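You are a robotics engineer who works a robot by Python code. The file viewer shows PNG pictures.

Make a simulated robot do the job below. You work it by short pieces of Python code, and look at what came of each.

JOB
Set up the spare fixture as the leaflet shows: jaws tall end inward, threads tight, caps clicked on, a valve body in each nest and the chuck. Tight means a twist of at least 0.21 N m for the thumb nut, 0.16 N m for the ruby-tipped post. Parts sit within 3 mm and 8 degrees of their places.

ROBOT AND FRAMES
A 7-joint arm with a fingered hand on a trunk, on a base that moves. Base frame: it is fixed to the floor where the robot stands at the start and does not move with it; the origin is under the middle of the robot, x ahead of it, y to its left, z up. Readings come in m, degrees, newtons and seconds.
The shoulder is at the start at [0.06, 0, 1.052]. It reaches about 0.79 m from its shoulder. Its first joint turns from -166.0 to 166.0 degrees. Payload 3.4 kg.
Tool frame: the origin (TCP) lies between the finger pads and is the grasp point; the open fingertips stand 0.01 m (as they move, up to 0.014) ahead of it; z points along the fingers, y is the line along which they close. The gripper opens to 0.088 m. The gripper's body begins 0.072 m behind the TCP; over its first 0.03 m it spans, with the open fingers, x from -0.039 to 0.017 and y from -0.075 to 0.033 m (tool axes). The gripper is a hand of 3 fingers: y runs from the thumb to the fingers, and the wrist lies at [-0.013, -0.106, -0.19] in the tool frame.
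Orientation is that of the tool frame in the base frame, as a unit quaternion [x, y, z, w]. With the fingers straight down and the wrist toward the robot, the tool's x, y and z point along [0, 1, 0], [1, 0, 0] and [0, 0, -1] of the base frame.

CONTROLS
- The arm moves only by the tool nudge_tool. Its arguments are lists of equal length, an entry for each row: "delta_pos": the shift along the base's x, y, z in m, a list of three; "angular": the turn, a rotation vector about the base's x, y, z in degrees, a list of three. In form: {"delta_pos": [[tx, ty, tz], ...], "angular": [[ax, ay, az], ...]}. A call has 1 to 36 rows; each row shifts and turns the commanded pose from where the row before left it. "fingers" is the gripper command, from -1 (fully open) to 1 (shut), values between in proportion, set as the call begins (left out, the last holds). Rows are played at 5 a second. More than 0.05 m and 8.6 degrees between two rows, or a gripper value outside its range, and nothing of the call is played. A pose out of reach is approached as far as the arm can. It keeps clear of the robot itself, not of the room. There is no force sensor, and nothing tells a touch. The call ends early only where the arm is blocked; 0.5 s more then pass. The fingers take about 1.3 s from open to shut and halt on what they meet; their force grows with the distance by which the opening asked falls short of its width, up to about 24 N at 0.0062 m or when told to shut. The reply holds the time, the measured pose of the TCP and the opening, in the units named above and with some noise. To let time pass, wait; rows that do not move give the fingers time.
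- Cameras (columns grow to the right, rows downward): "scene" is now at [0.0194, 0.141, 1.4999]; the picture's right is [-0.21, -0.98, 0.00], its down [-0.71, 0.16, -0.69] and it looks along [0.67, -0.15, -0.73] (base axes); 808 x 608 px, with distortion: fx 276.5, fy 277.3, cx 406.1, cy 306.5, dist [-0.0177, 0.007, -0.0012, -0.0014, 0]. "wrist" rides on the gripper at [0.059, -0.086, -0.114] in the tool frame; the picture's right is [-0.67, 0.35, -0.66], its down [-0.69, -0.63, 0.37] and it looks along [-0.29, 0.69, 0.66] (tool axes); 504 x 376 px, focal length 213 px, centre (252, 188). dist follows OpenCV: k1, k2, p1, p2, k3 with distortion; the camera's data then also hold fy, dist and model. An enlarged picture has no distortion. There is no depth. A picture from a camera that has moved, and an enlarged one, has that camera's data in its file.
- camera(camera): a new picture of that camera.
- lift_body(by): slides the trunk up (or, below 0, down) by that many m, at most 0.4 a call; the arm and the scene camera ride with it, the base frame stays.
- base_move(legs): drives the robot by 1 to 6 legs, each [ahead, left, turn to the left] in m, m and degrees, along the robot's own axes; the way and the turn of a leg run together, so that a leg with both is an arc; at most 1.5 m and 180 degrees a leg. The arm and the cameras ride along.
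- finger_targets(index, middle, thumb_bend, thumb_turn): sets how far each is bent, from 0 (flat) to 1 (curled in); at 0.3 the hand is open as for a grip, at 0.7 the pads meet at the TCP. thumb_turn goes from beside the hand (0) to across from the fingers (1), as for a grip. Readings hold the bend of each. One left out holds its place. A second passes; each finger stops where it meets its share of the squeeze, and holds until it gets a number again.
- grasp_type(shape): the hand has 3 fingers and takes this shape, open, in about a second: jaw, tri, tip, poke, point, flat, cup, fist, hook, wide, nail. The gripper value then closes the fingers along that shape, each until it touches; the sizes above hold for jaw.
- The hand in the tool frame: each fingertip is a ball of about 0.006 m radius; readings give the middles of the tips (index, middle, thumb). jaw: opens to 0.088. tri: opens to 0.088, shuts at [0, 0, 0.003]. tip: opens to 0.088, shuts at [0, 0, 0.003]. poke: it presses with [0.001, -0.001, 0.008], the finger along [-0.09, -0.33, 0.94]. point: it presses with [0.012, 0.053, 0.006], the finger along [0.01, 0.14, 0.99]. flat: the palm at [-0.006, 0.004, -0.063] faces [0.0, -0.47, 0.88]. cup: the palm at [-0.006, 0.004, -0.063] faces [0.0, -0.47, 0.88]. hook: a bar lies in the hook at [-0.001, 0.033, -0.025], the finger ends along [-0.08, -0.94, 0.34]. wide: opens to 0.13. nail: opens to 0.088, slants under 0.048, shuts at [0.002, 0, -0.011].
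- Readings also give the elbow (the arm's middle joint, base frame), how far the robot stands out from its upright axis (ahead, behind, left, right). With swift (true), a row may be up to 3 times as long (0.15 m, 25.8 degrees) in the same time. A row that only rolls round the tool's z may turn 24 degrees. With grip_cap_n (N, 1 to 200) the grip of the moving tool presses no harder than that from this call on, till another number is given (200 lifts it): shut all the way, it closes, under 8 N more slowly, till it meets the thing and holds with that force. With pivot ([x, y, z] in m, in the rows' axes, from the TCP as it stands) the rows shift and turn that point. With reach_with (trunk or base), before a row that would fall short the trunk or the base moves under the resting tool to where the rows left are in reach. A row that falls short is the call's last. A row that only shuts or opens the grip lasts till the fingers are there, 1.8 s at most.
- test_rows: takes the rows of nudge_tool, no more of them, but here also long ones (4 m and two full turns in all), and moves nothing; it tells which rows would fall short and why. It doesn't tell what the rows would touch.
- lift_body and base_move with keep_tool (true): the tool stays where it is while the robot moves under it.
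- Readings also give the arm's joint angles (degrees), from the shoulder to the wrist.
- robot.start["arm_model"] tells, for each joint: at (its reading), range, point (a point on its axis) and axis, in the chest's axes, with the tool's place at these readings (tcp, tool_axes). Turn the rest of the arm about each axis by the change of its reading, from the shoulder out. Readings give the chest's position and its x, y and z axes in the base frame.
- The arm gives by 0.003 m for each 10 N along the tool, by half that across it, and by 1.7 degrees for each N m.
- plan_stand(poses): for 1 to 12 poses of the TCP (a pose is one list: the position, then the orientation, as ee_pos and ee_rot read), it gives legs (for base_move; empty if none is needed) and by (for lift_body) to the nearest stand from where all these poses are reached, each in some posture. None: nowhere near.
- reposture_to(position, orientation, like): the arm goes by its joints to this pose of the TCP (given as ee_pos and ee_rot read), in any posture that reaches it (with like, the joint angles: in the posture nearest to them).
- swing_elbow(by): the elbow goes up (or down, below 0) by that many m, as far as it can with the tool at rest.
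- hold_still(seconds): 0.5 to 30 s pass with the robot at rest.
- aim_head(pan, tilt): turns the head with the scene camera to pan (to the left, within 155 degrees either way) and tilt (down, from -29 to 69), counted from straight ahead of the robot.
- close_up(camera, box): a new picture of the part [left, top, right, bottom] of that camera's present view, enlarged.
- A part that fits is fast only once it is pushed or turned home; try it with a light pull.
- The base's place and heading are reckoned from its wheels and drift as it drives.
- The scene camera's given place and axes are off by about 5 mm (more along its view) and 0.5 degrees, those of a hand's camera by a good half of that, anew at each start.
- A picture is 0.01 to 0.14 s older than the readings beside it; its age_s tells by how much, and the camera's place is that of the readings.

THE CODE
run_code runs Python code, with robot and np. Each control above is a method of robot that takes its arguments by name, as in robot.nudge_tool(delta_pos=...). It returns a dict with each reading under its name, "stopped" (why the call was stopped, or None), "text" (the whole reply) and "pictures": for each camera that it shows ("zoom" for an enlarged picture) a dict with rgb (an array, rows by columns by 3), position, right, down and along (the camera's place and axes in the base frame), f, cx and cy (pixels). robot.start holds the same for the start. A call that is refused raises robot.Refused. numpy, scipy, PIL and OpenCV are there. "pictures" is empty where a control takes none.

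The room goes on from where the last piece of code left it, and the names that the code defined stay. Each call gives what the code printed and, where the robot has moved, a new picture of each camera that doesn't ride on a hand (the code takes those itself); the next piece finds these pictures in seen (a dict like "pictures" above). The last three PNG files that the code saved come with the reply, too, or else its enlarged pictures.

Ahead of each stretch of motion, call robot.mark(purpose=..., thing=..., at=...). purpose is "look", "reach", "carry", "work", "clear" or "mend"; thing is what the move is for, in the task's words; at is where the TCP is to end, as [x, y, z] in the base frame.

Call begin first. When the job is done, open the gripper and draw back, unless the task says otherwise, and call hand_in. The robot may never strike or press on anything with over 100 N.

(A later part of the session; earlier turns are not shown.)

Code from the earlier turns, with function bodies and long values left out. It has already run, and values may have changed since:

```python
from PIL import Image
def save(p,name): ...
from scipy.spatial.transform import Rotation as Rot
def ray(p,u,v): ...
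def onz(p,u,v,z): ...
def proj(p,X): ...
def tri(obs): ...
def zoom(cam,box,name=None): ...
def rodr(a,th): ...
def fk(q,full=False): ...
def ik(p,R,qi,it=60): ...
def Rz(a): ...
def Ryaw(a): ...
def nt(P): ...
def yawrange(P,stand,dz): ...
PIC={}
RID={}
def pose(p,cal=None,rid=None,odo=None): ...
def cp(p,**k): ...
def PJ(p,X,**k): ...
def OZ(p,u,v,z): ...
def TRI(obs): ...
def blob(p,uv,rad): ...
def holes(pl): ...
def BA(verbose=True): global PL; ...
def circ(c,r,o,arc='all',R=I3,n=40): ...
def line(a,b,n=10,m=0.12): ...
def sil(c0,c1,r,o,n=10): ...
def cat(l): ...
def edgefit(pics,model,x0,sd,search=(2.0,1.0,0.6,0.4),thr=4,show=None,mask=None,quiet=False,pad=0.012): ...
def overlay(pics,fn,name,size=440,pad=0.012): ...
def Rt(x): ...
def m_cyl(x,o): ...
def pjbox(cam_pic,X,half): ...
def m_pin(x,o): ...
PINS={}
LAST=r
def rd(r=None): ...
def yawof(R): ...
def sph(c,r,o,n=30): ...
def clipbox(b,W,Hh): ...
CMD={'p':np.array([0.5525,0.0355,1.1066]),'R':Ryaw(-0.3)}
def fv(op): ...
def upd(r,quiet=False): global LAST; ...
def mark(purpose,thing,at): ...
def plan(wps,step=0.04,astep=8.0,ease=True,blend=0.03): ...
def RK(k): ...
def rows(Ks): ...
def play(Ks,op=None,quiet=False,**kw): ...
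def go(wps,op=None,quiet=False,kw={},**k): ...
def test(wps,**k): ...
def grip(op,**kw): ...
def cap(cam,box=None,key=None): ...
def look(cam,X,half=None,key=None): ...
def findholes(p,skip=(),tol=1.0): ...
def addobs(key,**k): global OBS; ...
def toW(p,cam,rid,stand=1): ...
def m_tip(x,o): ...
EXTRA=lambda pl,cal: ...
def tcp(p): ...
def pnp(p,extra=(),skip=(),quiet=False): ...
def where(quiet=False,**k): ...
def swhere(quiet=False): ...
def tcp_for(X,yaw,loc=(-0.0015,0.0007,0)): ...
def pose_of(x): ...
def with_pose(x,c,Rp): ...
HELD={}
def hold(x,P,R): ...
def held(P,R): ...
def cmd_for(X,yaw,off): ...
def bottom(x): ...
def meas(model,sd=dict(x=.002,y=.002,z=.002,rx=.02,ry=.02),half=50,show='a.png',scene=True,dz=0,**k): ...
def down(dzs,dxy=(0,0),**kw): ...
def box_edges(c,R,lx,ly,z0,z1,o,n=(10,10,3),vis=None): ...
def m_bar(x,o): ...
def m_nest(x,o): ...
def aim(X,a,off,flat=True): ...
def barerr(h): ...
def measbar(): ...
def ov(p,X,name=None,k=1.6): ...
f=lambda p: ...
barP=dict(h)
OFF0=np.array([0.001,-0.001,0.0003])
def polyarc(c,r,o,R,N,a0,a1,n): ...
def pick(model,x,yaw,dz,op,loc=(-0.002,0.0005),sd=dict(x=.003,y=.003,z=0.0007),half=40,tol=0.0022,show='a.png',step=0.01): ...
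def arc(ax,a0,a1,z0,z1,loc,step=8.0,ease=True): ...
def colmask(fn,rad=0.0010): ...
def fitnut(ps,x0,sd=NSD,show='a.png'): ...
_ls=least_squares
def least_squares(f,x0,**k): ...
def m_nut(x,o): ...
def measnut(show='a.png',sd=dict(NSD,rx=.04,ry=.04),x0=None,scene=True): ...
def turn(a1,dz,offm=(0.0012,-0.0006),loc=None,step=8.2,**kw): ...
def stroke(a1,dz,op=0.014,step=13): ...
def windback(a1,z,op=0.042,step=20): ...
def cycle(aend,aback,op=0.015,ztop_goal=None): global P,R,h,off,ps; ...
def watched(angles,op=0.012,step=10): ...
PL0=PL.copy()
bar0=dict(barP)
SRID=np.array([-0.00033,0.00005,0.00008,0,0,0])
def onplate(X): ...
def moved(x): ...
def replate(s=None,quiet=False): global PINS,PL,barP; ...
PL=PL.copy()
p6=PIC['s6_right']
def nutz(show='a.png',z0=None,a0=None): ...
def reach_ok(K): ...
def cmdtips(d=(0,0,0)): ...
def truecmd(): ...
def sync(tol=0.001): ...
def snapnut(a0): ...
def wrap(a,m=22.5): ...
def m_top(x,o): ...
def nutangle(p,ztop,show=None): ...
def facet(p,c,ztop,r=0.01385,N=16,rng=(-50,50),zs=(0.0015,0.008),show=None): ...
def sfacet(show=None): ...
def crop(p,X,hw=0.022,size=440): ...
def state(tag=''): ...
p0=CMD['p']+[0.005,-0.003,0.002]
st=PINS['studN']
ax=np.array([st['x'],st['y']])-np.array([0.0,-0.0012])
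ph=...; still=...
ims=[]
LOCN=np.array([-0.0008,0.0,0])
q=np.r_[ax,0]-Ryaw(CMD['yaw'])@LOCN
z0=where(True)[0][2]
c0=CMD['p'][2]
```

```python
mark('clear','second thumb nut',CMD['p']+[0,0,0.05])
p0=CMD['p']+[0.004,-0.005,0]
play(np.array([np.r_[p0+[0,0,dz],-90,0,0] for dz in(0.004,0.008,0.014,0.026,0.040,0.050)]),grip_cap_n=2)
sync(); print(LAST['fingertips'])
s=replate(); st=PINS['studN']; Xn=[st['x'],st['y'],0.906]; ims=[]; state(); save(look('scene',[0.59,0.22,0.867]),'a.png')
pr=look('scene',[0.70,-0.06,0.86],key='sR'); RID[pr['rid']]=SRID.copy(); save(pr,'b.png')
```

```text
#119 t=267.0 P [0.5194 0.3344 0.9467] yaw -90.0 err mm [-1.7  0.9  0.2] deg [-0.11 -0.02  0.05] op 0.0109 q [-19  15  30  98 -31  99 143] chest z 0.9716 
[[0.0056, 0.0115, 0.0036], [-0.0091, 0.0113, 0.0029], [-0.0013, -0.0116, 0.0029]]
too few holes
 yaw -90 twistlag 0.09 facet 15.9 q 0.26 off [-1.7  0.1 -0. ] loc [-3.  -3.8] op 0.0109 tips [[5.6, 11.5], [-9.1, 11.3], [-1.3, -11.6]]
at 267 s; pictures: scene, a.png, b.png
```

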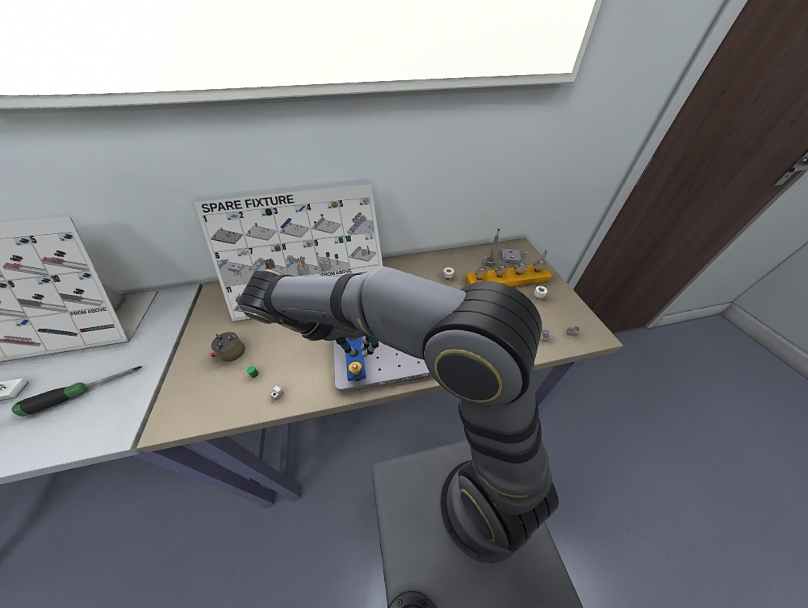

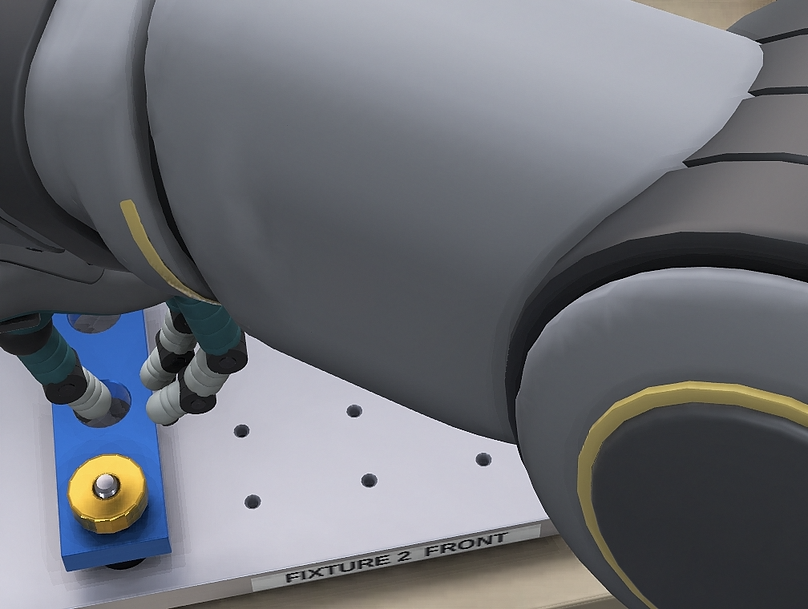

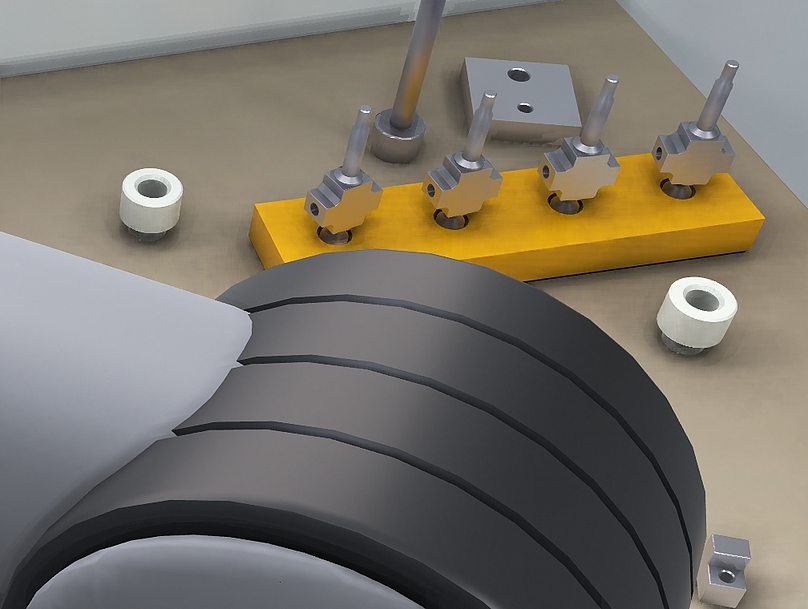

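```python
s=look('scene',[0.59,0.22,0.867]); RID[s['rid']]=SRID.copy()
man={0:(252.5,501.5),1:(369,480.5),2:(483.5,459.5),5:(241,430.5),6:(354,411)}
def f(v):
    pl=PL.copy(); pl[[0,1,3]]=v; return (PJ(s,holes(pl)[list(man)])-np.array(list(man.values()))).ravel()
so=_ls(f,PL[[0,1,3]],x_scale=[.001,.001,.3]); PL=PL.copy(); PL[[0,1,3]]=so.x; print(so.fun)
replate(s); st=PINS['studN']; Xn=[st['x'],st['y'],0.906]; ims=[]; state(); Image.fromarray(ims[0]).save('a.png')
print('centre moved',(onplate([0.6,0.225,0.8676])-[0.6,0.225,0.8676])*1e3, st)
def m_nest(x,o):
    c,R=pose_of(x); z=R[:,2]; m=c-z*x['h1']; ch=0.001
    return cat([circ(c,x['r']-ch,o,(125,235),R),circ(c,x['ri'],o,(-70,70),R,24),circ(c-z*x['ci'],x['ri']-x['ci'],o,(125,235),R,20),sil(m,c-z*ch,x['r'],o),circ(m,x['r'],o,'front',R),circ(c-z*x['h'],x['r2'],o,(-45,45),R,20)])
NE=dict(r=0.0155,ri=0.0092,ci=0.0018,h1=0.019,h=0.030,r2=0.009)
NESTS=[]
for uv,pics in[((367,452),['s6_right','s1_right','s0_right']),((169,213),['s6_right','sR','s0_back']),((725,326),['s6_right','s1_right','s11_right'])]:
    c=OZ(p6,*uv,0.880)
    x=edgefit([PIC[k] for k in pics],m_nest,dict(NE,x=c[0],y=c[1],z=c[2]),dict(x=.003,y=.003,z=.002,r=.001,ri=.001,ci=.0005,h1=.002,h=.002,r2=.001),search=(3,2,1,.6),show='b.png' if not NESTS else None); NESTS.append(x)
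```

```text
[-0.1571  0.0488 -0.0799 -0.162  -0.1749  0.0224  0.2964  0.2396  0.1269 -0.1273]
plate moved mm [0.08 0.04] deg 0.06 holes 5 med res 0.01 total [-6.6  9.4] -0.80
 yaw -90 twistlag 0.16 facet 0.9 q 0.31 off [-1.4 -0.5 -0.3] loc [-14.1 -13.8] op 0.0109 tips [[5.6, 11.5], [-9.1, 11.3], [-1.3, -11.6]]
centre moved [-7.5136  8.2319  0.    ] {'x': np.float64(0.5055924698604014), 'y': np.float64(0.3465816346249955), 'z': np.float64(0.9121264442172449), 'r': np.float64(0.0037311237851635945), 'zb': np.float64(0.8676238326244674), 'a': np.float64(-0.8030589200590659)}
{'r': 0.01551, 'ri': 0.00926, 'ci': 0.00186, 'h1': 0.01852, 'h': 0.03778, 'r2': 0.00456, 'x': 0.6164, 'y': 0.00706, 'z': 0.88024} n [92, 84, 92] inl 0.90
{'r': 0.01544, 'ri': 0.00937, 'ci': 0.00195, 'h1': 0.01855, 'h': 0.0293, 'r2': 0.00938, 'x': 0.7905, 'y': 0.03939, 'z': 0.88095} n [91, 88, 92] inl 0.95
{'r': 0.01547, 'ri': 0.00936, 'ci': 0.00193, 'h1': 0.01857, 'h': 0.02946, 'r2': 0.00932, 'x': 0.65269, 'y': -0.18953, 'z': 0.87992} n [92, 91, 92] inl 0.97
at 267 s; pictures: a.png, b.png
```

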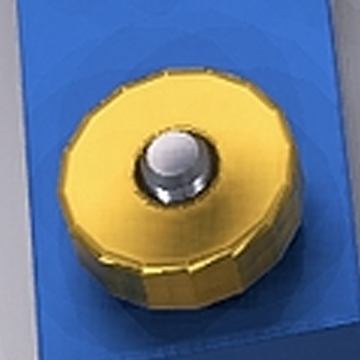

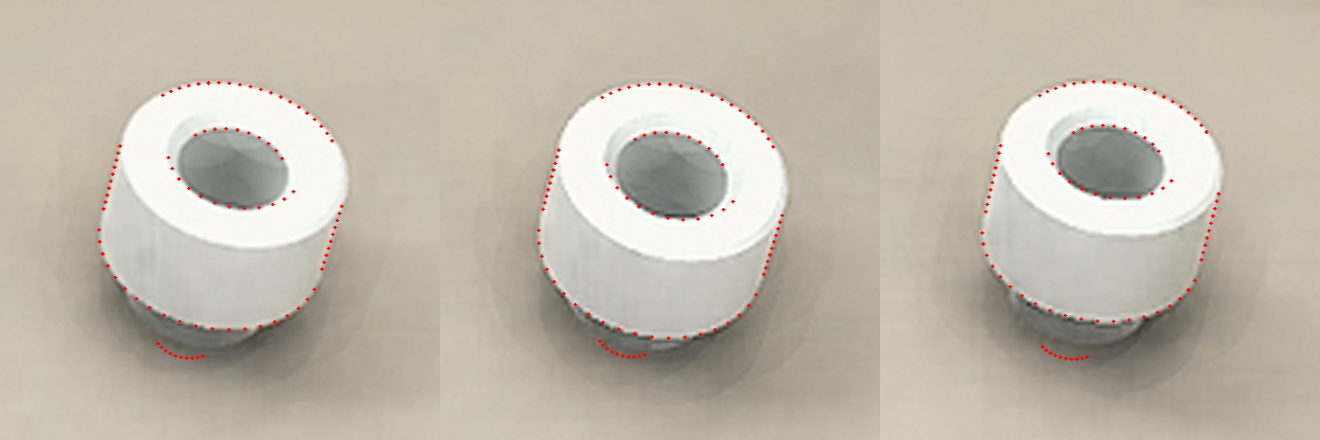

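```python
NE=dict(r=0.01547,ri=0.00935,ci=0.00193,h1=0.01855,h=0.0297,r2=0.00935)
NESTS=[dict(x,**NE) for x in NESTS]
def hover(x,yaw,dz,op,via=(),hov=0.024,loc=(-0.002,0.0005),lift=0.06,step=0.045,**kw):
    tg=tcp_for([x['x'],x['y'],x['z']+dz],yaw,(loc[0],loc[1],0)); top=tg-OFF0+[0,0,hov]
    last=via[-1] if via else (CMD['p'],CMD['yaw']); d=np.array(last[0])[:2]-top[:2]; d=d/max(np.linalg.norm(d),1e-6)*0.015
    w=list(via)+[(top+[d[0],d[1],lift-hov],yaw+np.clip(last[1]-yaw,-3,3),np.zeros(2)),(top,yaw,np.zeros(2))]
    K=plan(w,step=step,astep=8.3,blend=0.03); 
    if not reach_ok(K): return None
    play(K,op=op,**kw); sync(); return tg
nx=NESTS[0]
mark('reach','white nest',[nx['x'],nx['y'],0.875])
hover(nx,20,-0.005,0.05,via=[([0.55,0.2,0.96],-50)],grip_cap_n=200)
P,R,off=where()
p=look('wrist',[nx['x'],nx['y'],0.868],half=45)
n_=edgefit([p],m_nest,nx,dict(x=.003,y=.003,z=.0007),search=(3,2,1,.5),show='a.png')
s=replate(); save(s,'b.png')
barP=edgefit([s],m_bar,barP,dict(x=.001,y=.001,a=.5,rb=.0005),search=(1.5,1,.6,.4),show='c.png'); print(moved(bar0))
```

```text
#120 t=271.4 P [0.6132 0.0098 0.8998] yaw 19.7 err mm [-1.  -0.   0.9] deg [-0.2  -0.16 -0.34] op 0.049 q [ -83  -20 -109  114   16   36  -63] chest z 0.9715 
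w120 holes 4 med 0.02 corr [-0.25  0.72 -0.34] [0.08 0.05 0.03]
tcp [0.6136 0.0088 0.8994] off mm [-0.66 -0.95  0.44] deg [-0.11  0.07 -0.13]
{'x': 0.61609, 'y': 0.00692, 'z': 0.88043} n [83] inl 0.77
plate moved mm [0.03 0.05] deg 0.01 holes 15 med res 0.02 total [-6.6  9.4] -0.79
{'x': 0.59449, 'y': 0.34472, 'a': 178.59155, 'rb': 0.01087} n [258] inl 0.62
{'x': np.float64(0.5942806296433749), 'y': np.float64(0.3445287994291545), 'z': np.float64(0.8948208287280646), 'a': np.float64(178.5124422984723), 'L': np.float64(0.20969134698045772), 'W': np.float64(0.037533960609360324), 'h': np.float64(0.011072276370031388), 'd': np.float64(0.08792133393315885), 'e': np.float64(0.04394611957725715), 'rs': np.float64(0.0043959437648604365), 'rb': np.float64(0.010160563156028346), 'rx': np.float64(0.0049083976242128135), 'ry': np.float64(0.0014732261022213156)}
at 271 s; pictures: scene, a.png, b.png, c.png
```

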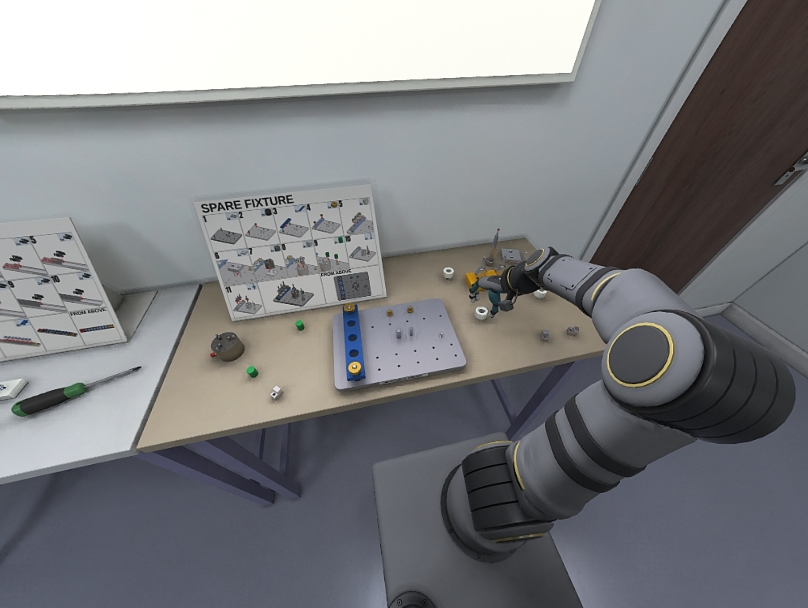

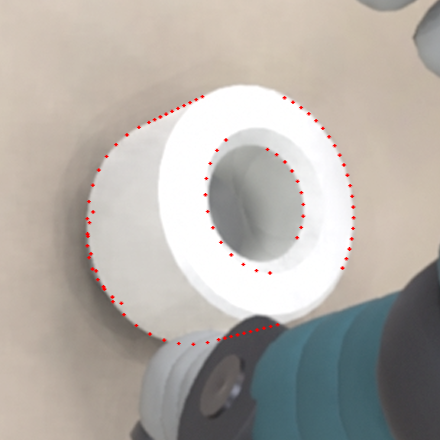

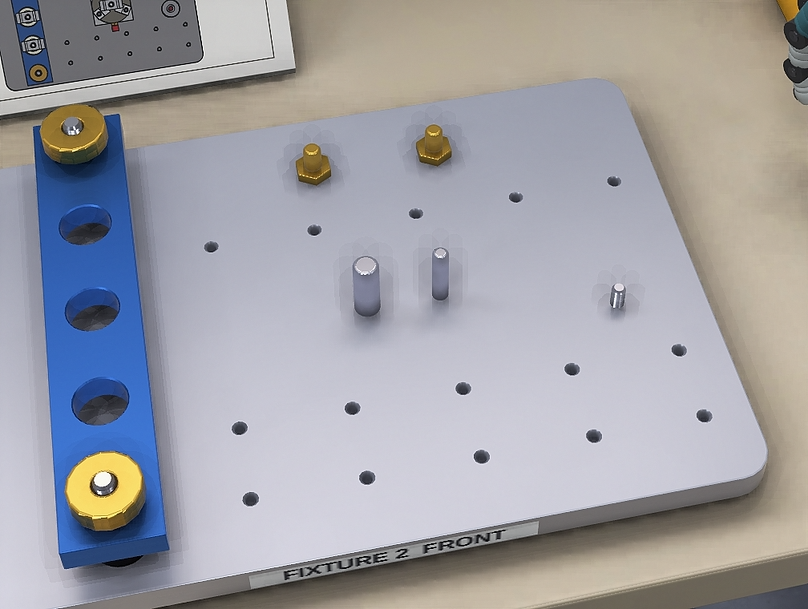

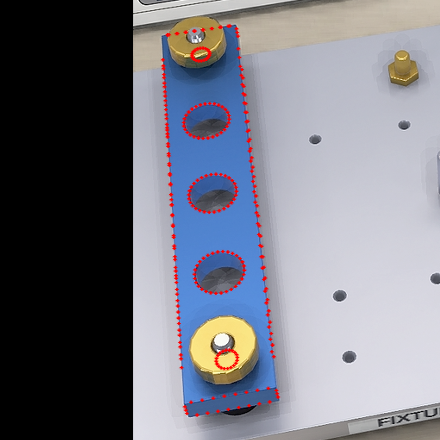

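```python
def m_hole(x,o):
    c=np.array([x['x'],x['y'],x['z']]); return circ(c,x['r'],o,'all',n=48)
c,Rb=pose_of(barP); BH=[]
for k in(-1,0,1):
    g=c+Rb[:,0]*k*0.044; x=edgefit([s],m_hole,dict(x=g[0],y=g[1],z=barP['z'],r=0.011),dict(x=.001,y=.001,r=.0005),search=(.8,.5,.3),show='b.png' if k==0 else None,pad=0.004); BH.append([x['x'],x['y'],x['z']]); print(g)
def unplate(X): return Rz(PL0[3]-PL[3])@(np.array(X)-PL[:3])+PL0[:3]
BH0=[unplate(b) for b in BH]
h=pick(m_nest,n_,20,-0.005,0.0205,half=45)
```

```text
{'x': 0.63883, 'y': 0.34354, 'r': 0.01096} n [47] inl 0.91
[0.6385 0.3436 0.8948]
{'x': 0.59463, 'y': 0.34464, 'r': 0.01092} n [48] inl 0.77
[0.5945 0.3447 0.8948]
{'x': 0.55059, 'y': 0.34572, 'r': 0.01094} n [48] inl 0.92
[0.5505 0.3458 0.8949]
#121 t=272.6 P [0.6159 0.0094 0.8746] yaw 19.7 err mm [ 0.4 -0.1  0.4] deg [-0.15 -0.05 -0.34] op 0.049 q [ -87  -24 -113  116   13   31  -62] chest z 0.9715 
w121 holes 2 med 0.02 corr [1.11 0.02 0.99] [ 0.05 -0.05 -0.05]
tcp [0.6162 0.0085 0.8746] off mm [ 0.7  -1.02  0.39] deg [-0.2  -0.03 -0.14]
{'x': 0.61609, 'y': 0.00687, 'z': 0.88055} n [88] inl 0.77
loc [-1.5049 -0.6848 -5.8991]
#122 t=274.0 P [0.616  0.0094 0.8746] yaw 19.7 err mm [ 0.5 -0.2  0.4] deg [-0.2  -0.16 -0.34] op 0.0224 q [ -87  -24 -113  116   13   31  -62] chest z 0.9715 
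[[0.0069, 0.0175, 0.0031], [-0.0088, 0.0188, 0.0025], [-0.0008, -0.0171, 0.0014]]
{'x': 0.61687, 'y': 0.00721, 'z': 0.88171} n [71] inl 0.61
in hand mm [-1.32  0.17 -6.98]
at 274 s; pictures: scene, b.png, a.png
```

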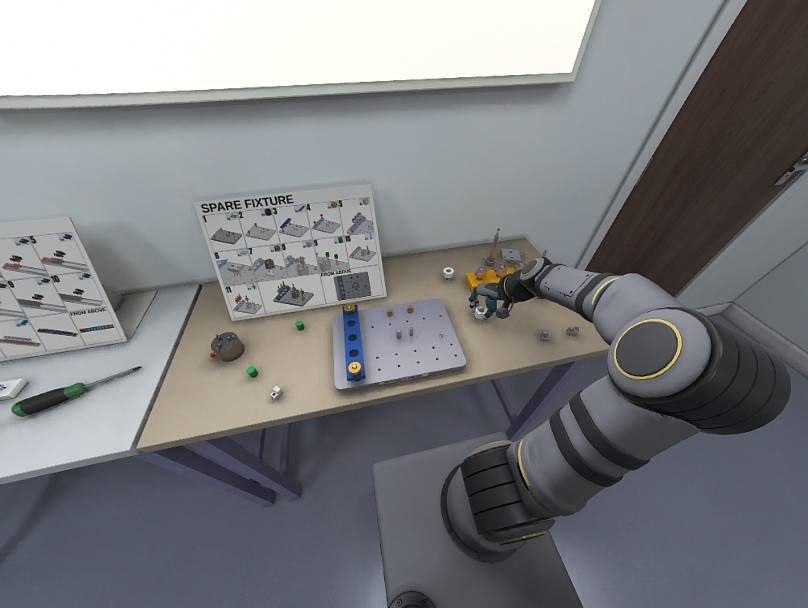

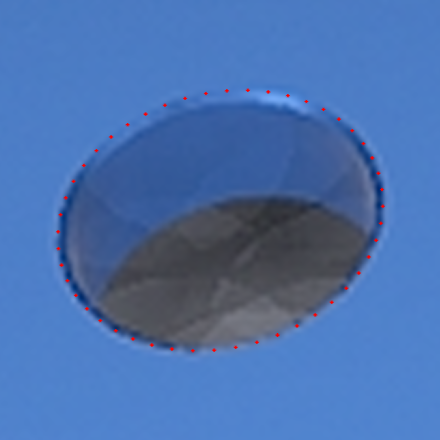

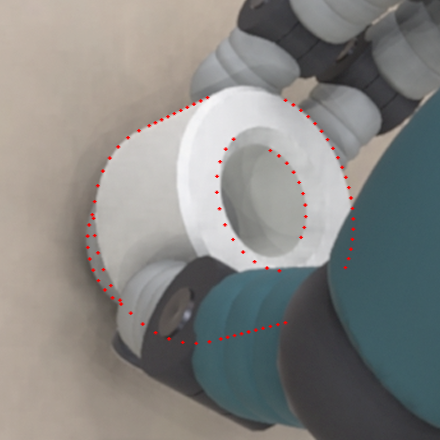

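```python
TSD=dict(x=.002,y=.002,z=.0015,rx=.06,ry=.06)
P,R,off=where(); swhere(True); ps=[look('wrist',P,half=45),look('scene',P)]
h=edgefit(ps,m_nest,dict(held(P,R),z=0.8806),TSD,search=(3,2,1,.6,.4),show='a.png'); hold(h,P,R); print(np.degrees([h['rx'],h['ry']]))
```

```text
w122 holes 2 med 0.02 corr [ 1.09 -0.02  1.1 ] [ 0.05 -0.05 -0.05]
tcp [0.6162 0.0084 0.8747] off mm [ 0.71 -1.12  0.45] deg [-0.21 -0.06 -0.17]
{'x': 0.61864, 'y': 0.00708, 'z': 0.88019, 'rx': 0.00379, 'ry': 0.03772} n [72, 81] inl 0.86
in hand mm [-2.07  1.81 -5.48]
[0.2171 2.1613]
at 274 s; pictures: a.png
```

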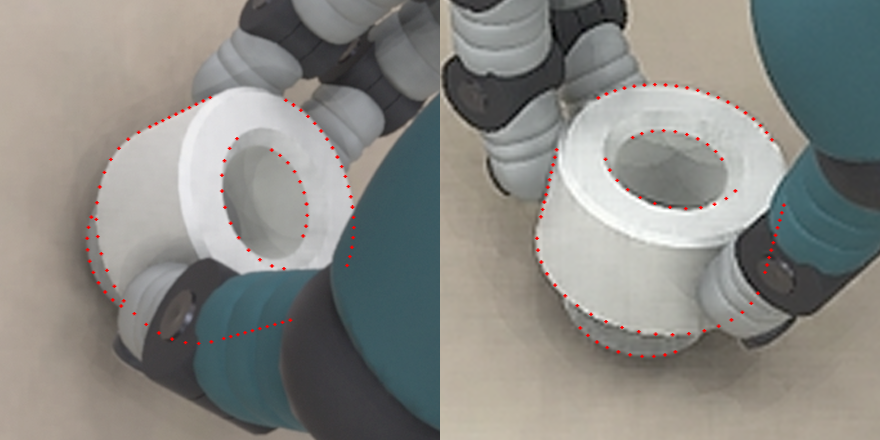

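```python
def level_tilt(yaw,gain=1.0):
    z=Ryaw(yaw)@HELD['R'][:,2]; w=np.cross(z,[0,0,1]); return np.degrees(w[:2])*gain
def carry_target(Xb,yaw,off,gain=1.0):
    t=level_tilt(yaw,gain); Rr=RK(np.r_[0,0,0,yaw,t]); b=HELD['c']-HELD['R'][:,2]*HELD['x']['h']
    return np.array(Xb)-Rr@b-off,t
def align(h,P,Xb,gain=1.0,a=None,per=360):
    c,Rp=pose_of(h); w=np.cross(Rp[:,2],[0,0,1])*gain; da=0 if a is None else wrap(a-h['a'],per)
    dR=Rot.from_rotvec(w).as_matrix()@Rz(da); b=P+dR@(bottom(h)-P); d=np.array(Xb)-b
    print('align d mm',np.round(d*1e3,2),'tilt',np.round(np.degrees(w[:2]),2),'dyaw %.2f'%da)
    return CMD['p']+d,CMD['yaw']+da,CMD['tilt']+np.degrees(w[:2])
def carry(Xb,yaw,via,off=None,gain=1.0,up=0.025,step=0.04,**kw):
    tg,t=carry_target(Xb,yaw,OFF0 if off is None else off,gain)
    last=via[-1]; d=np.array(last[0])[:2]-tg[:2]; d=d/max(np.linalg.norm(d),1e-6)*0.012
    K=plan(list(via)+[(tg+[d[0],d[1],up],yaw+np.clip(last[1]-yaw,-3,3),t),(tg,yaw,t)],step=step,astep=8.2,blend=0.025)
    if not reach_ok(K): return None
    play(K,**kw); sync(); return tg
def report(h,Xb):
    e=np.array(Xb)-bottom(h); print('ERR mm',np.round(e*1e3,2),'tilt deg',np.round(np.degrees([h.get('rx',0),h.get('ry',0)]),1),'a %.1f'%h.get('a',0)); return e
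TG=onplate(BH0[0])
mark('carry','white nest',TG+[0,0,0.0135])
carry(TG+[0,0,0.005],80,[(CMD['p']+[0,0.003,0.065],23)])
h,P,R,off,ps=meas(m_nest,dict(TSD,rx=.03,ry=.03),half=55,dz=-0.005,search=(3,2,1,.6,.4)); e=report(h,TG)
```

```text
#123 t=277.6 P [0.6355 0.3438 0.9219] yaw 80.2 err mm [-0.1  0.6 -1.7] deg [0.24 0.14 0.18] op 0.0241 q [-137  -34 -110   99    3   48  -66] chest z 0.972 
w123 holes 2 med 0.01 corr [ 0.31 -0.96  0.15] [-0.03 -0.03  0.04]
tcp [0.6356 0.3437 0.9227] off mm [ 0.02  0.37 -0.97] deg [0.31 0.07 0.22]
{'x': 0.63812, 'y': 0.3434, 'z': 0.92883, 'rx': 0.01792, 'ry': -0.00048} n [64, 89] inl 0.82
in hand mm [-2.61  0.41 -6.11]
ERR mm [ 0.69 -0.39 -4.32] tilt deg [ 1. -0.] a 60.4
at 278 s; pictures: scene, a.png
```

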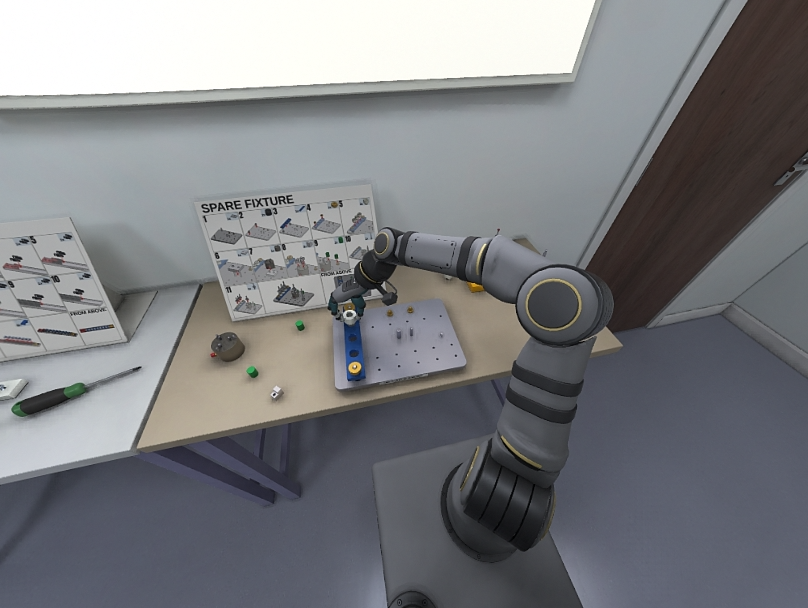

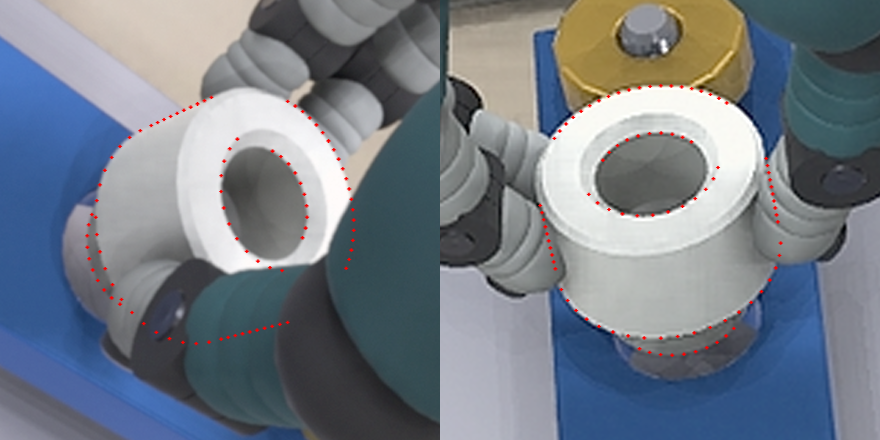

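```python
def enter(h,P,Xb,depth,gain=0.7,a=None,per=360,rate=0.0022,**kw):
    p,y,t=align(h,P,np.array(Xb)+[0,0,0.002],gain,a,per)
    n=int(np.ceil((depth+0.002)/rate)); K=[np.r_[p+[0,0,max(0,(CMD['p'][2]-p[2])*0.5)],y,t],np.r_[p,y,t]]+[np.r_[p-[0,0,dz],y,t] for dz in np.linspace(0,depth+0.002,n+1)[1:]]
    return play(np.array(K),**kw)
enter(h,P,TG,0.0045)
h,P,R,off,ps=meas(m_nest,dict(TSD,rx=.03,ry=.03),half=55,dz=-0.005); e=report(h,TG)
if e[2]>0.0025:
    rem=h['z']-(barP['z']+0.01855); down(np.linspace(0,rem+0.0035,5)[1:],(TG[0]-h['x'],TG[1]-h['y']))
    h,P,R,off,ps=meas(m_nest,dict(TSD,rx=.03,ry=.03),half=55,dz=-0.005,show='b.png'); report(h,TG); print('top above bar',(h['z']-barP['z'])*1e3)
```

```text
align d mm [ 0.7  -0.1  -2.32] tilt [-0.72  0.02] dyaw 0.00
#124 t=279.1 P [0.6369 0.344  0.9162] yaw 80.3 err mm [0.6 0.8 1.4] deg [-0.15 -0.43  0.31] op 0.0244 q [-138  -34 -111   99    2   47  -65] chest z 0.972 
w124 holes 2 med 0.01 corr [-0.13 -0.9  -1.68] [-0.04  0.03 -0.05]
tcp [0.6368 0.3429 0.9174] off mm [ 0.5  -0.25  2.53] deg [-0.05 -0.38  0.26]
{'x': 0.63756, 'y': 0.34271, 'z': 0.92472, 'rx': -0.00543, 'ry': -0.10611} n [60, 88] inl 0.72
in hand mm [-0.99  0.07 -7.34]
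ERR mm [-1.88  0.98 -0.37] tilt deg [-0.3 -6.1] a 60.4
at 279 s; pictures: scene, a.png
```

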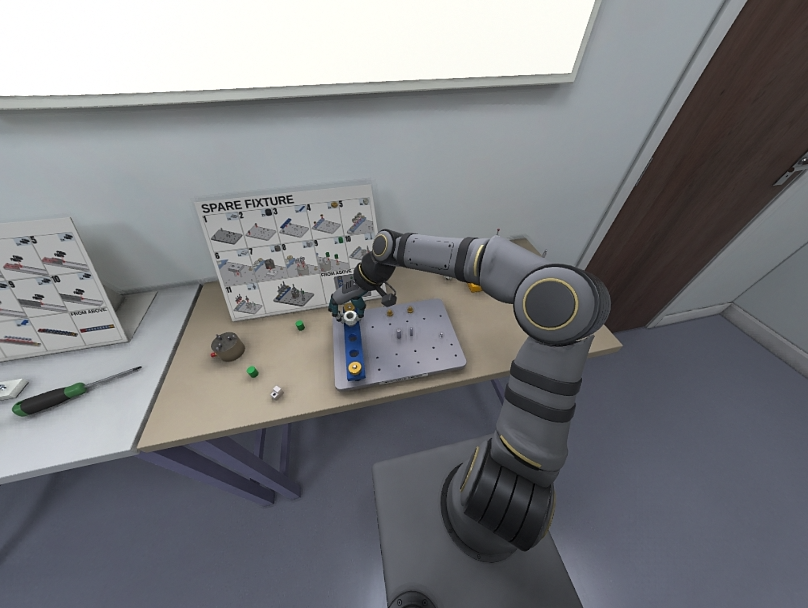

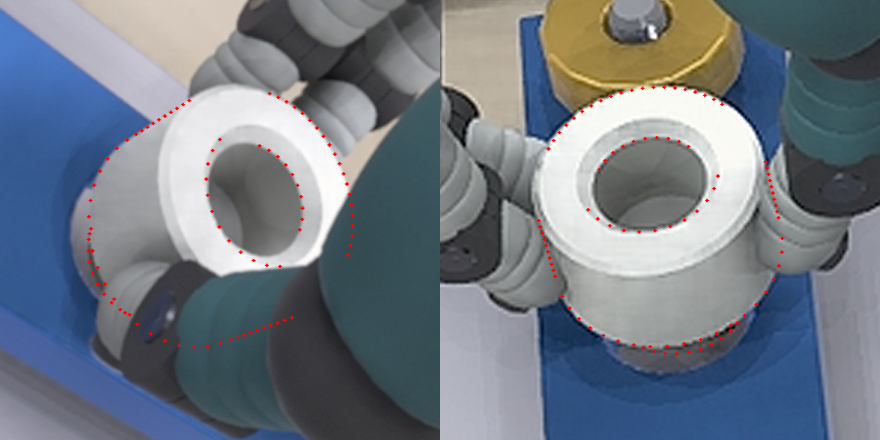

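```python
p,y,t=align(h,P,TG+[0,0,0.001],0.7); p=p+[0,0,0.003]
play(np.array([np.r_[CMD['p']+[0,0,0.0035],CMD['yaw'],CMD['tilt']],np.r_[(p+CMD['p']+[0,0,0.0035])/2,y,(t+CMD['tilt'])/2],np.r_[p,y,t]]))
h,P,R,off,ps=meas(m_nest,dict(TSD,rx=.05,ry=.05),half=55,dz=-0.005,search=(3,2,1,.6,.4)); e=report(h,TG)
save(look('scene',TG+[0,0,0.01],half=20),'b.png')
```

```text
align d mm [-0.23  0.9   0.86] tilt [0.22 4.25] dyaw 0.00
#125 t=280.6 P [0.6362 0.3436 0.9197] yaw 79.8 err mm [ 0.1 -0.5  1. ] deg [-0.04 -0.28 -0.19] op 0.0243 q [-141  -36 -113   95    2   52  -63] chest z 0.972 
w125 holes 2 med 0.01 corr [-0.28 -0.45  0.31] [-0.02  0.01 -0.02]
tcp [0.6365 0.3434 0.9184] off mm [ 0.4  -0.66 -0.26] deg [ 0.1  -0.35 -0.21]
{'x': 0.63902, 'y': 0.34317, 'z': 0.92462, 'rx': 0.00597, 'ry': 0.03271} n [66, 88] inl 0.83
in hand mm [-2.25  0.3  -6.29]
ERR mm [ 0.78  0.19 -0.11] tilt deg [0.3 1.9] a 60.0
at 281 s; pictures: scene, a.png, b.png
```

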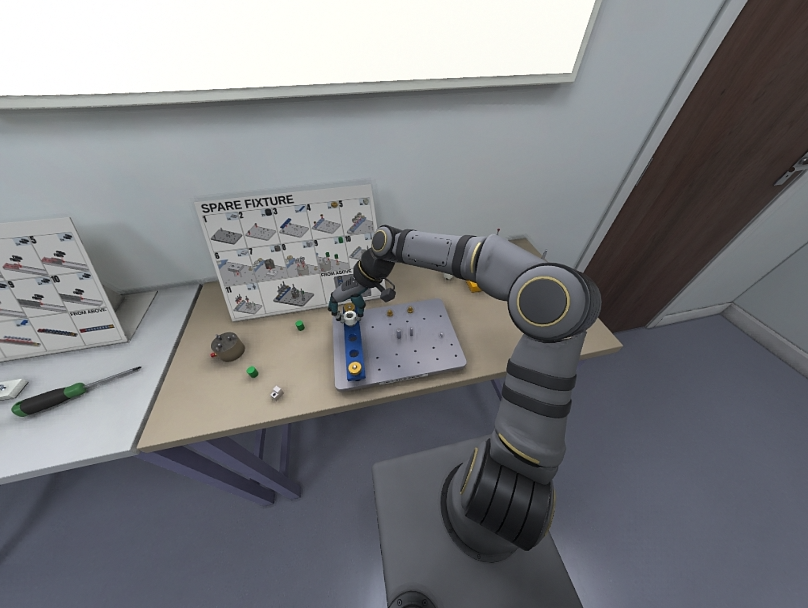

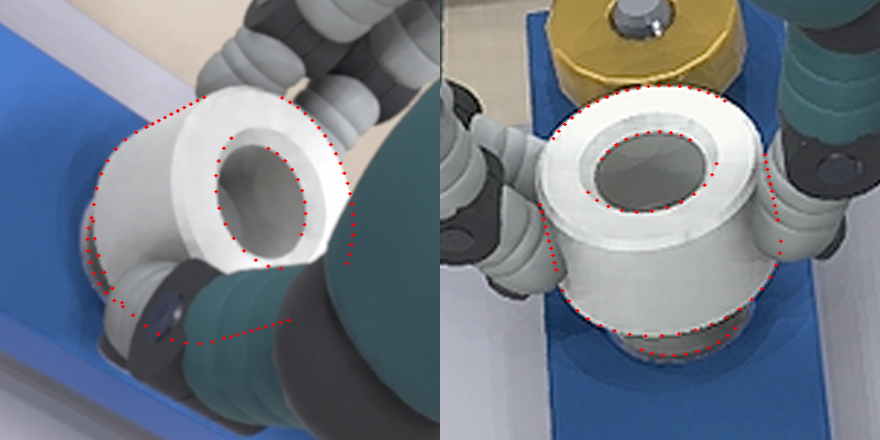

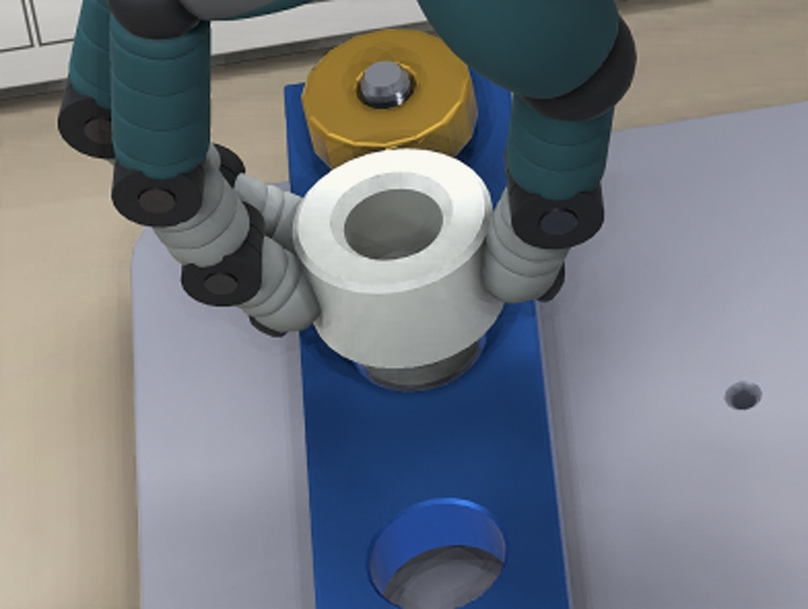

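```python
p0=CMD['p'].copy(); t=CMD['tilt']+[-0.2,-1.0]
play(np.array([np.r_[p0+[0,0,-dz],CMD['yaw'],t] for dz in(0.001,0.0025,0.0045)]))
h,P,R,off,ps=meas(m_nest,dict(TSD,rx=.05,ry=.05),half=55,dz=-0.005,search=(3,2,1,.6,.4)); e=report(h,TG)
```

```text
#126 t=281.9 P [0.6359 0.3433 0.9132] yaw 79.8 err mm [-0.2 -0.8 -1. ] deg [ 0.21  0.15 -0.19] op 0.0243 q [-141  -36 -115   96    3   50  -64] chest z 0.9715 
w126 holes 2 med 0.01 corr [ 0.12  0.65 -0.75] [ 0.02  0.01 -0.05]
tcp [0.6366 0.3435 0.9129] off mm [ 0.52 -0.54 -1.31] deg [ 0.1   0.24 -0.18]
{'x': 0.63911, 'y': 0.34321, 'z': 0.91917, 'rx': 0.00472, 'ry': 0.03827} n [66, 84] inl 0.74
in hand mm [-2.28  0.2  -6.38]
ERR mm [0.85 0.19 5.33] tilt deg [0.3 2.2] a 60.0
at 282 s; pictures: scene, a.png
```

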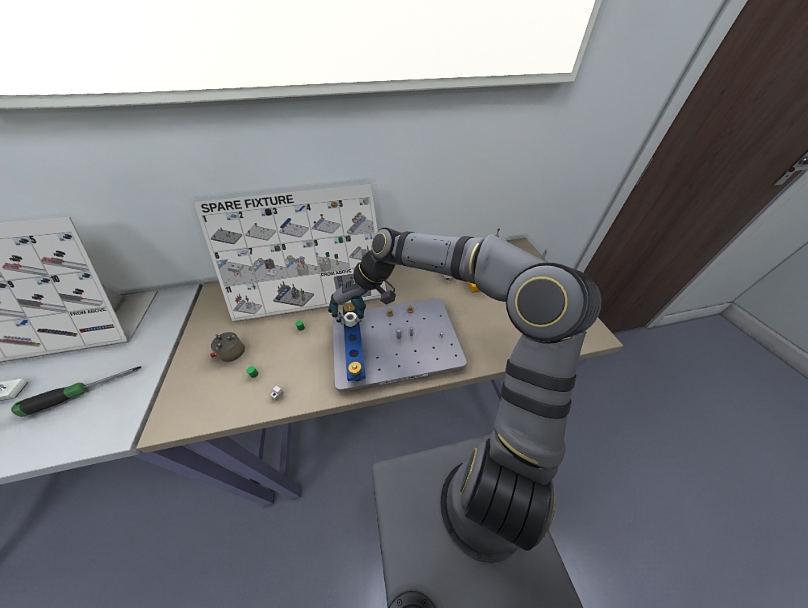

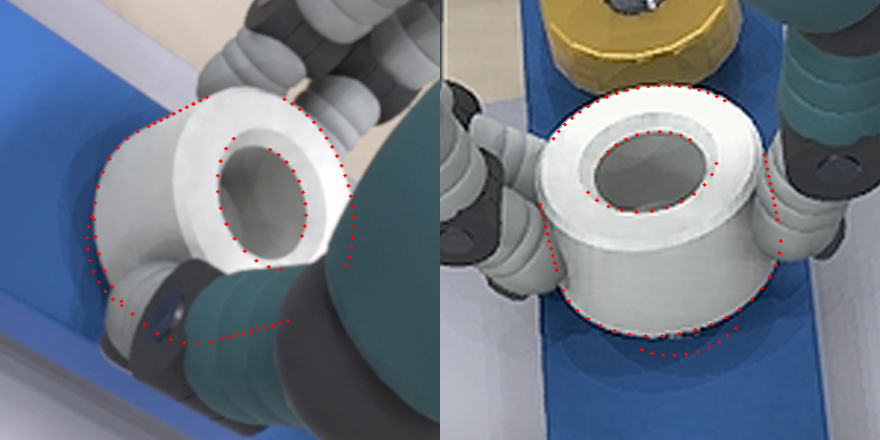

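```python
p0=CMD['p'].copy(); t=CMD['tilt']+[-0.2,-1.2]
play(np.array([np.r_[p0+[-0.0002,0,-dz],CMD['yaw'],t] for dz in(0.0025,0.005,0.0075,0.0095)]))
h,P,R,off,ps=meas(m_nest,dict(TSD,rx=.05,ry=.05),half=55,dz=-0.005,search=(3,2,1,.6,.4)); e=report(h,TG); print('top above bar',(h['z']-barP['z'])*1e3)
```

```text
#127 t=283.2 P [0.6372 0.3446 0.9075] yaw 79.8 err mm [1.3 0.5 2.8] deg [-0.04 -0.19 -0.16] op 0.0238 q [-141  -35 -114   98    2   48  -65] chest z 0.9716 
w127 holes 2 med 0.01 corr [ 0.62 -0.75 -0.15] [-0.03 -0.02 -0.06]
tcp [0.6361 0.3444 0.9071] off mm [0.25 0.36 2.46] deg [ 0.02 -0.21 -0.09]
{'x': 0.63817, 'y': 0.3439, 'z': 0.91486, 'rx': -0.00608, 'ry': -0.00302} n [61, 77] inl 0.84
in hand mm [-2.03 -0.07 -7.74]
ERR mm [ 0.57 -0.19  9.66] tilt deg [-0.3 -0.2] a 60.1
top above bar 20.042266282628173
at 283 s; pictures: scene, a.png
```

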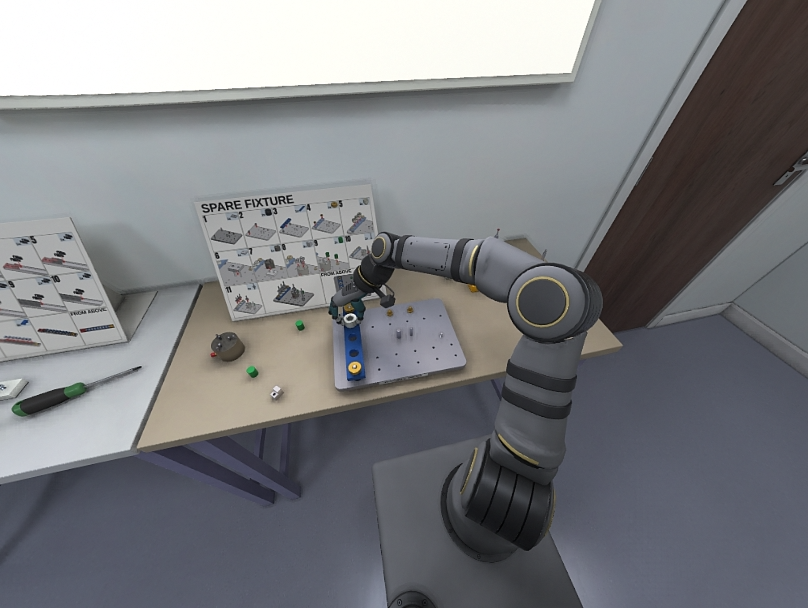

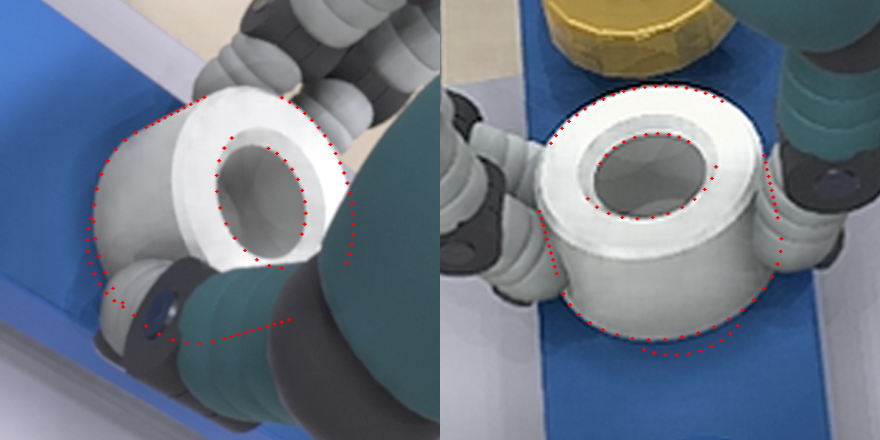

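```python
mark('work','white nest',CMD['p']-[0,0,0.005])
down([0,0.002,0.004,0.0055],op=0.017)
print(LAST['fingertips'])
h,P,R,off,ps=meas(m_nest,dict(TSD,rx=.05,ry=.05),half=55,dz=-0.005,search=(3,2,1,.6,.4)); e=report(h,TG); print('top above bar',(h['z']-barP['z'])*1e3)
```

```text
#128 t=284.3 P [0.6364 0.3455 0.9066] yaw 80.1 err mm [0.5 1.5 7.4] deg [ 0.1  -0.41  0.06] op 0.0229 q [-141  -36 -114   98    2   48  -65] chest z 0.9715 
[[0.0039, 0.0159, 0.0031], [-0.0096, 0.0183, 0.0018], [0.0, -0.0178, 0.002]]
w128 holes 2 med 0.00 corr [-0.01 -0.82 -0.2 ] [-0.03 -0.    0.01]
tcp [0.6354 0.3443 0.9061] off mm [-0.47  0.2   6.91] deg [ 0.09 -0.37 -0.02]
{'x': 0.63803, 'y': 0.34366, 'z': 0.91506, 'rx': -0.00557, 'ry': -0.00209} n [57, 79] inl 0.76
in hand mm [-2.62 -0.02 -8.99]
ERR mm [0.74 0.04 9.46] tilt deg [-0.3 -0.1] a 60.2
top above bar 20.24383377721639
at 284 s; pictures: scene, a.png
```

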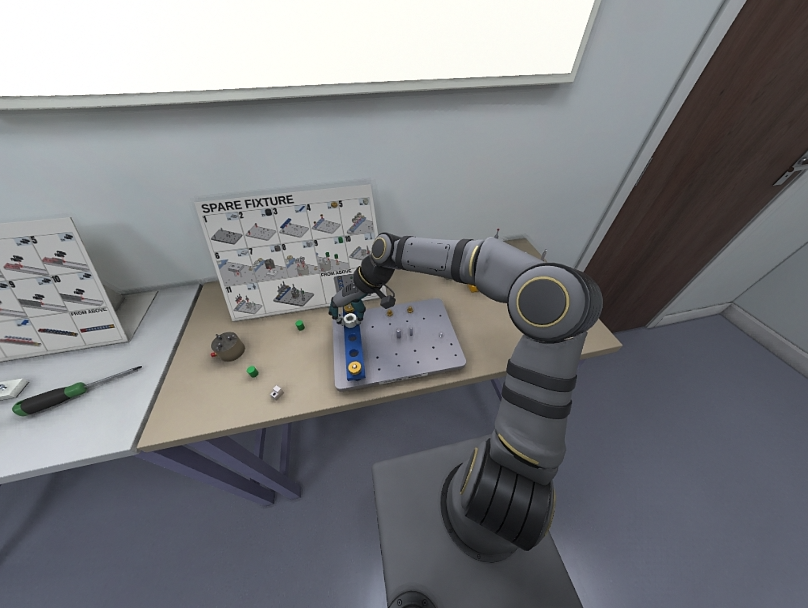

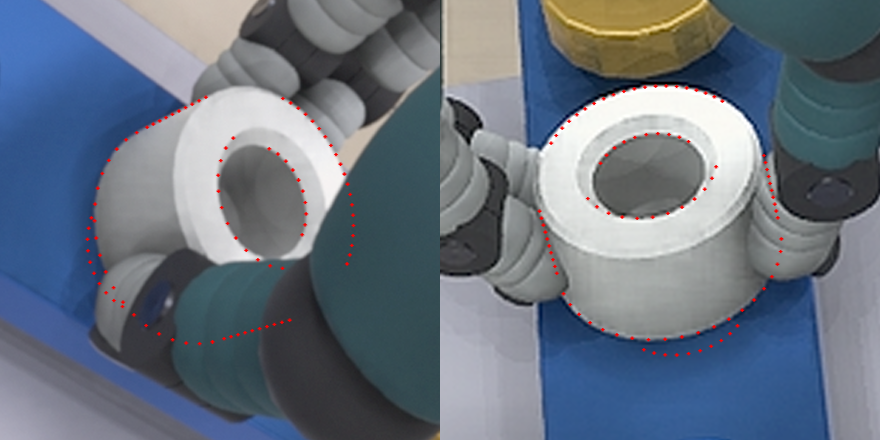

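```python
BH0=[b+[-0.0005,0,0.0005] for b in BH0]
def release(op,unload=0.0):
    p=CMD['p']+[0,0,unload]
    K=[np.r_[p,CMD['yaw'],CMD['tilt']]]*2
    if unload>0.003: play(np.array(K[:1]),quiet=True)
    play(np.array(K[:1] if unload>0.003 else K),op=op); sync()
mark('clear','white nest',CMD['p']+[0,0,0.05])
release(0.05,0.0065)
nx=NESTS[1]
mark('reach','second white nest',[nx['x'],nx['y'],0.875])
hover(nx,15,-0.005,0.05,via=[(CMD['p']+[0,0,0.05],80,np.zeros(2))])
P,R,off=where()
p=look('wrist',[nx['x'],nx['y'],0.868],half=45)
n_=edgefit([p],m_nest,nx,dict(x=.003,y=.003,z=.0007),search=(3,2,1,.5),show='a.png')
s=replate(); save(s,'b.png')
```

```text
#130 t=286.3 P [0.6368 0.3431 0.9063] yaw 79.7 err mm [ 0.9 -0.9  0.6] deg [ 0.06 -0.06 -0.3 ] op 0.0498 q [-140  -35 -114   98    2   48  -65] chest z 0.9705 
#131 t=289.1 P [0.7885 0.044  0.8988] yaw 15.0 err mm [ 0.   1.8 -0.8] deg [-0.05  0.15  0.04] op 0.0496 q [-130  -47 -127   73  -24   42  -20] chest z 0.9711 
no holes w131
tcp [0.7873 0.042  0.8992] off mm [-1.19 -0.2  -0.42] deg [-0.09  0.19  0.03]
{'x': 0.78991, 'y': 0.03888, 'z': 0.88036} n [82] inl 0.78
plate moved mm [-0.03 -0.  ] deg -0.01 holes 15 med res 0.04 total [-6.6  9.4] -0.80
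at 289 s; pictures: scene, a.png, b.png
```

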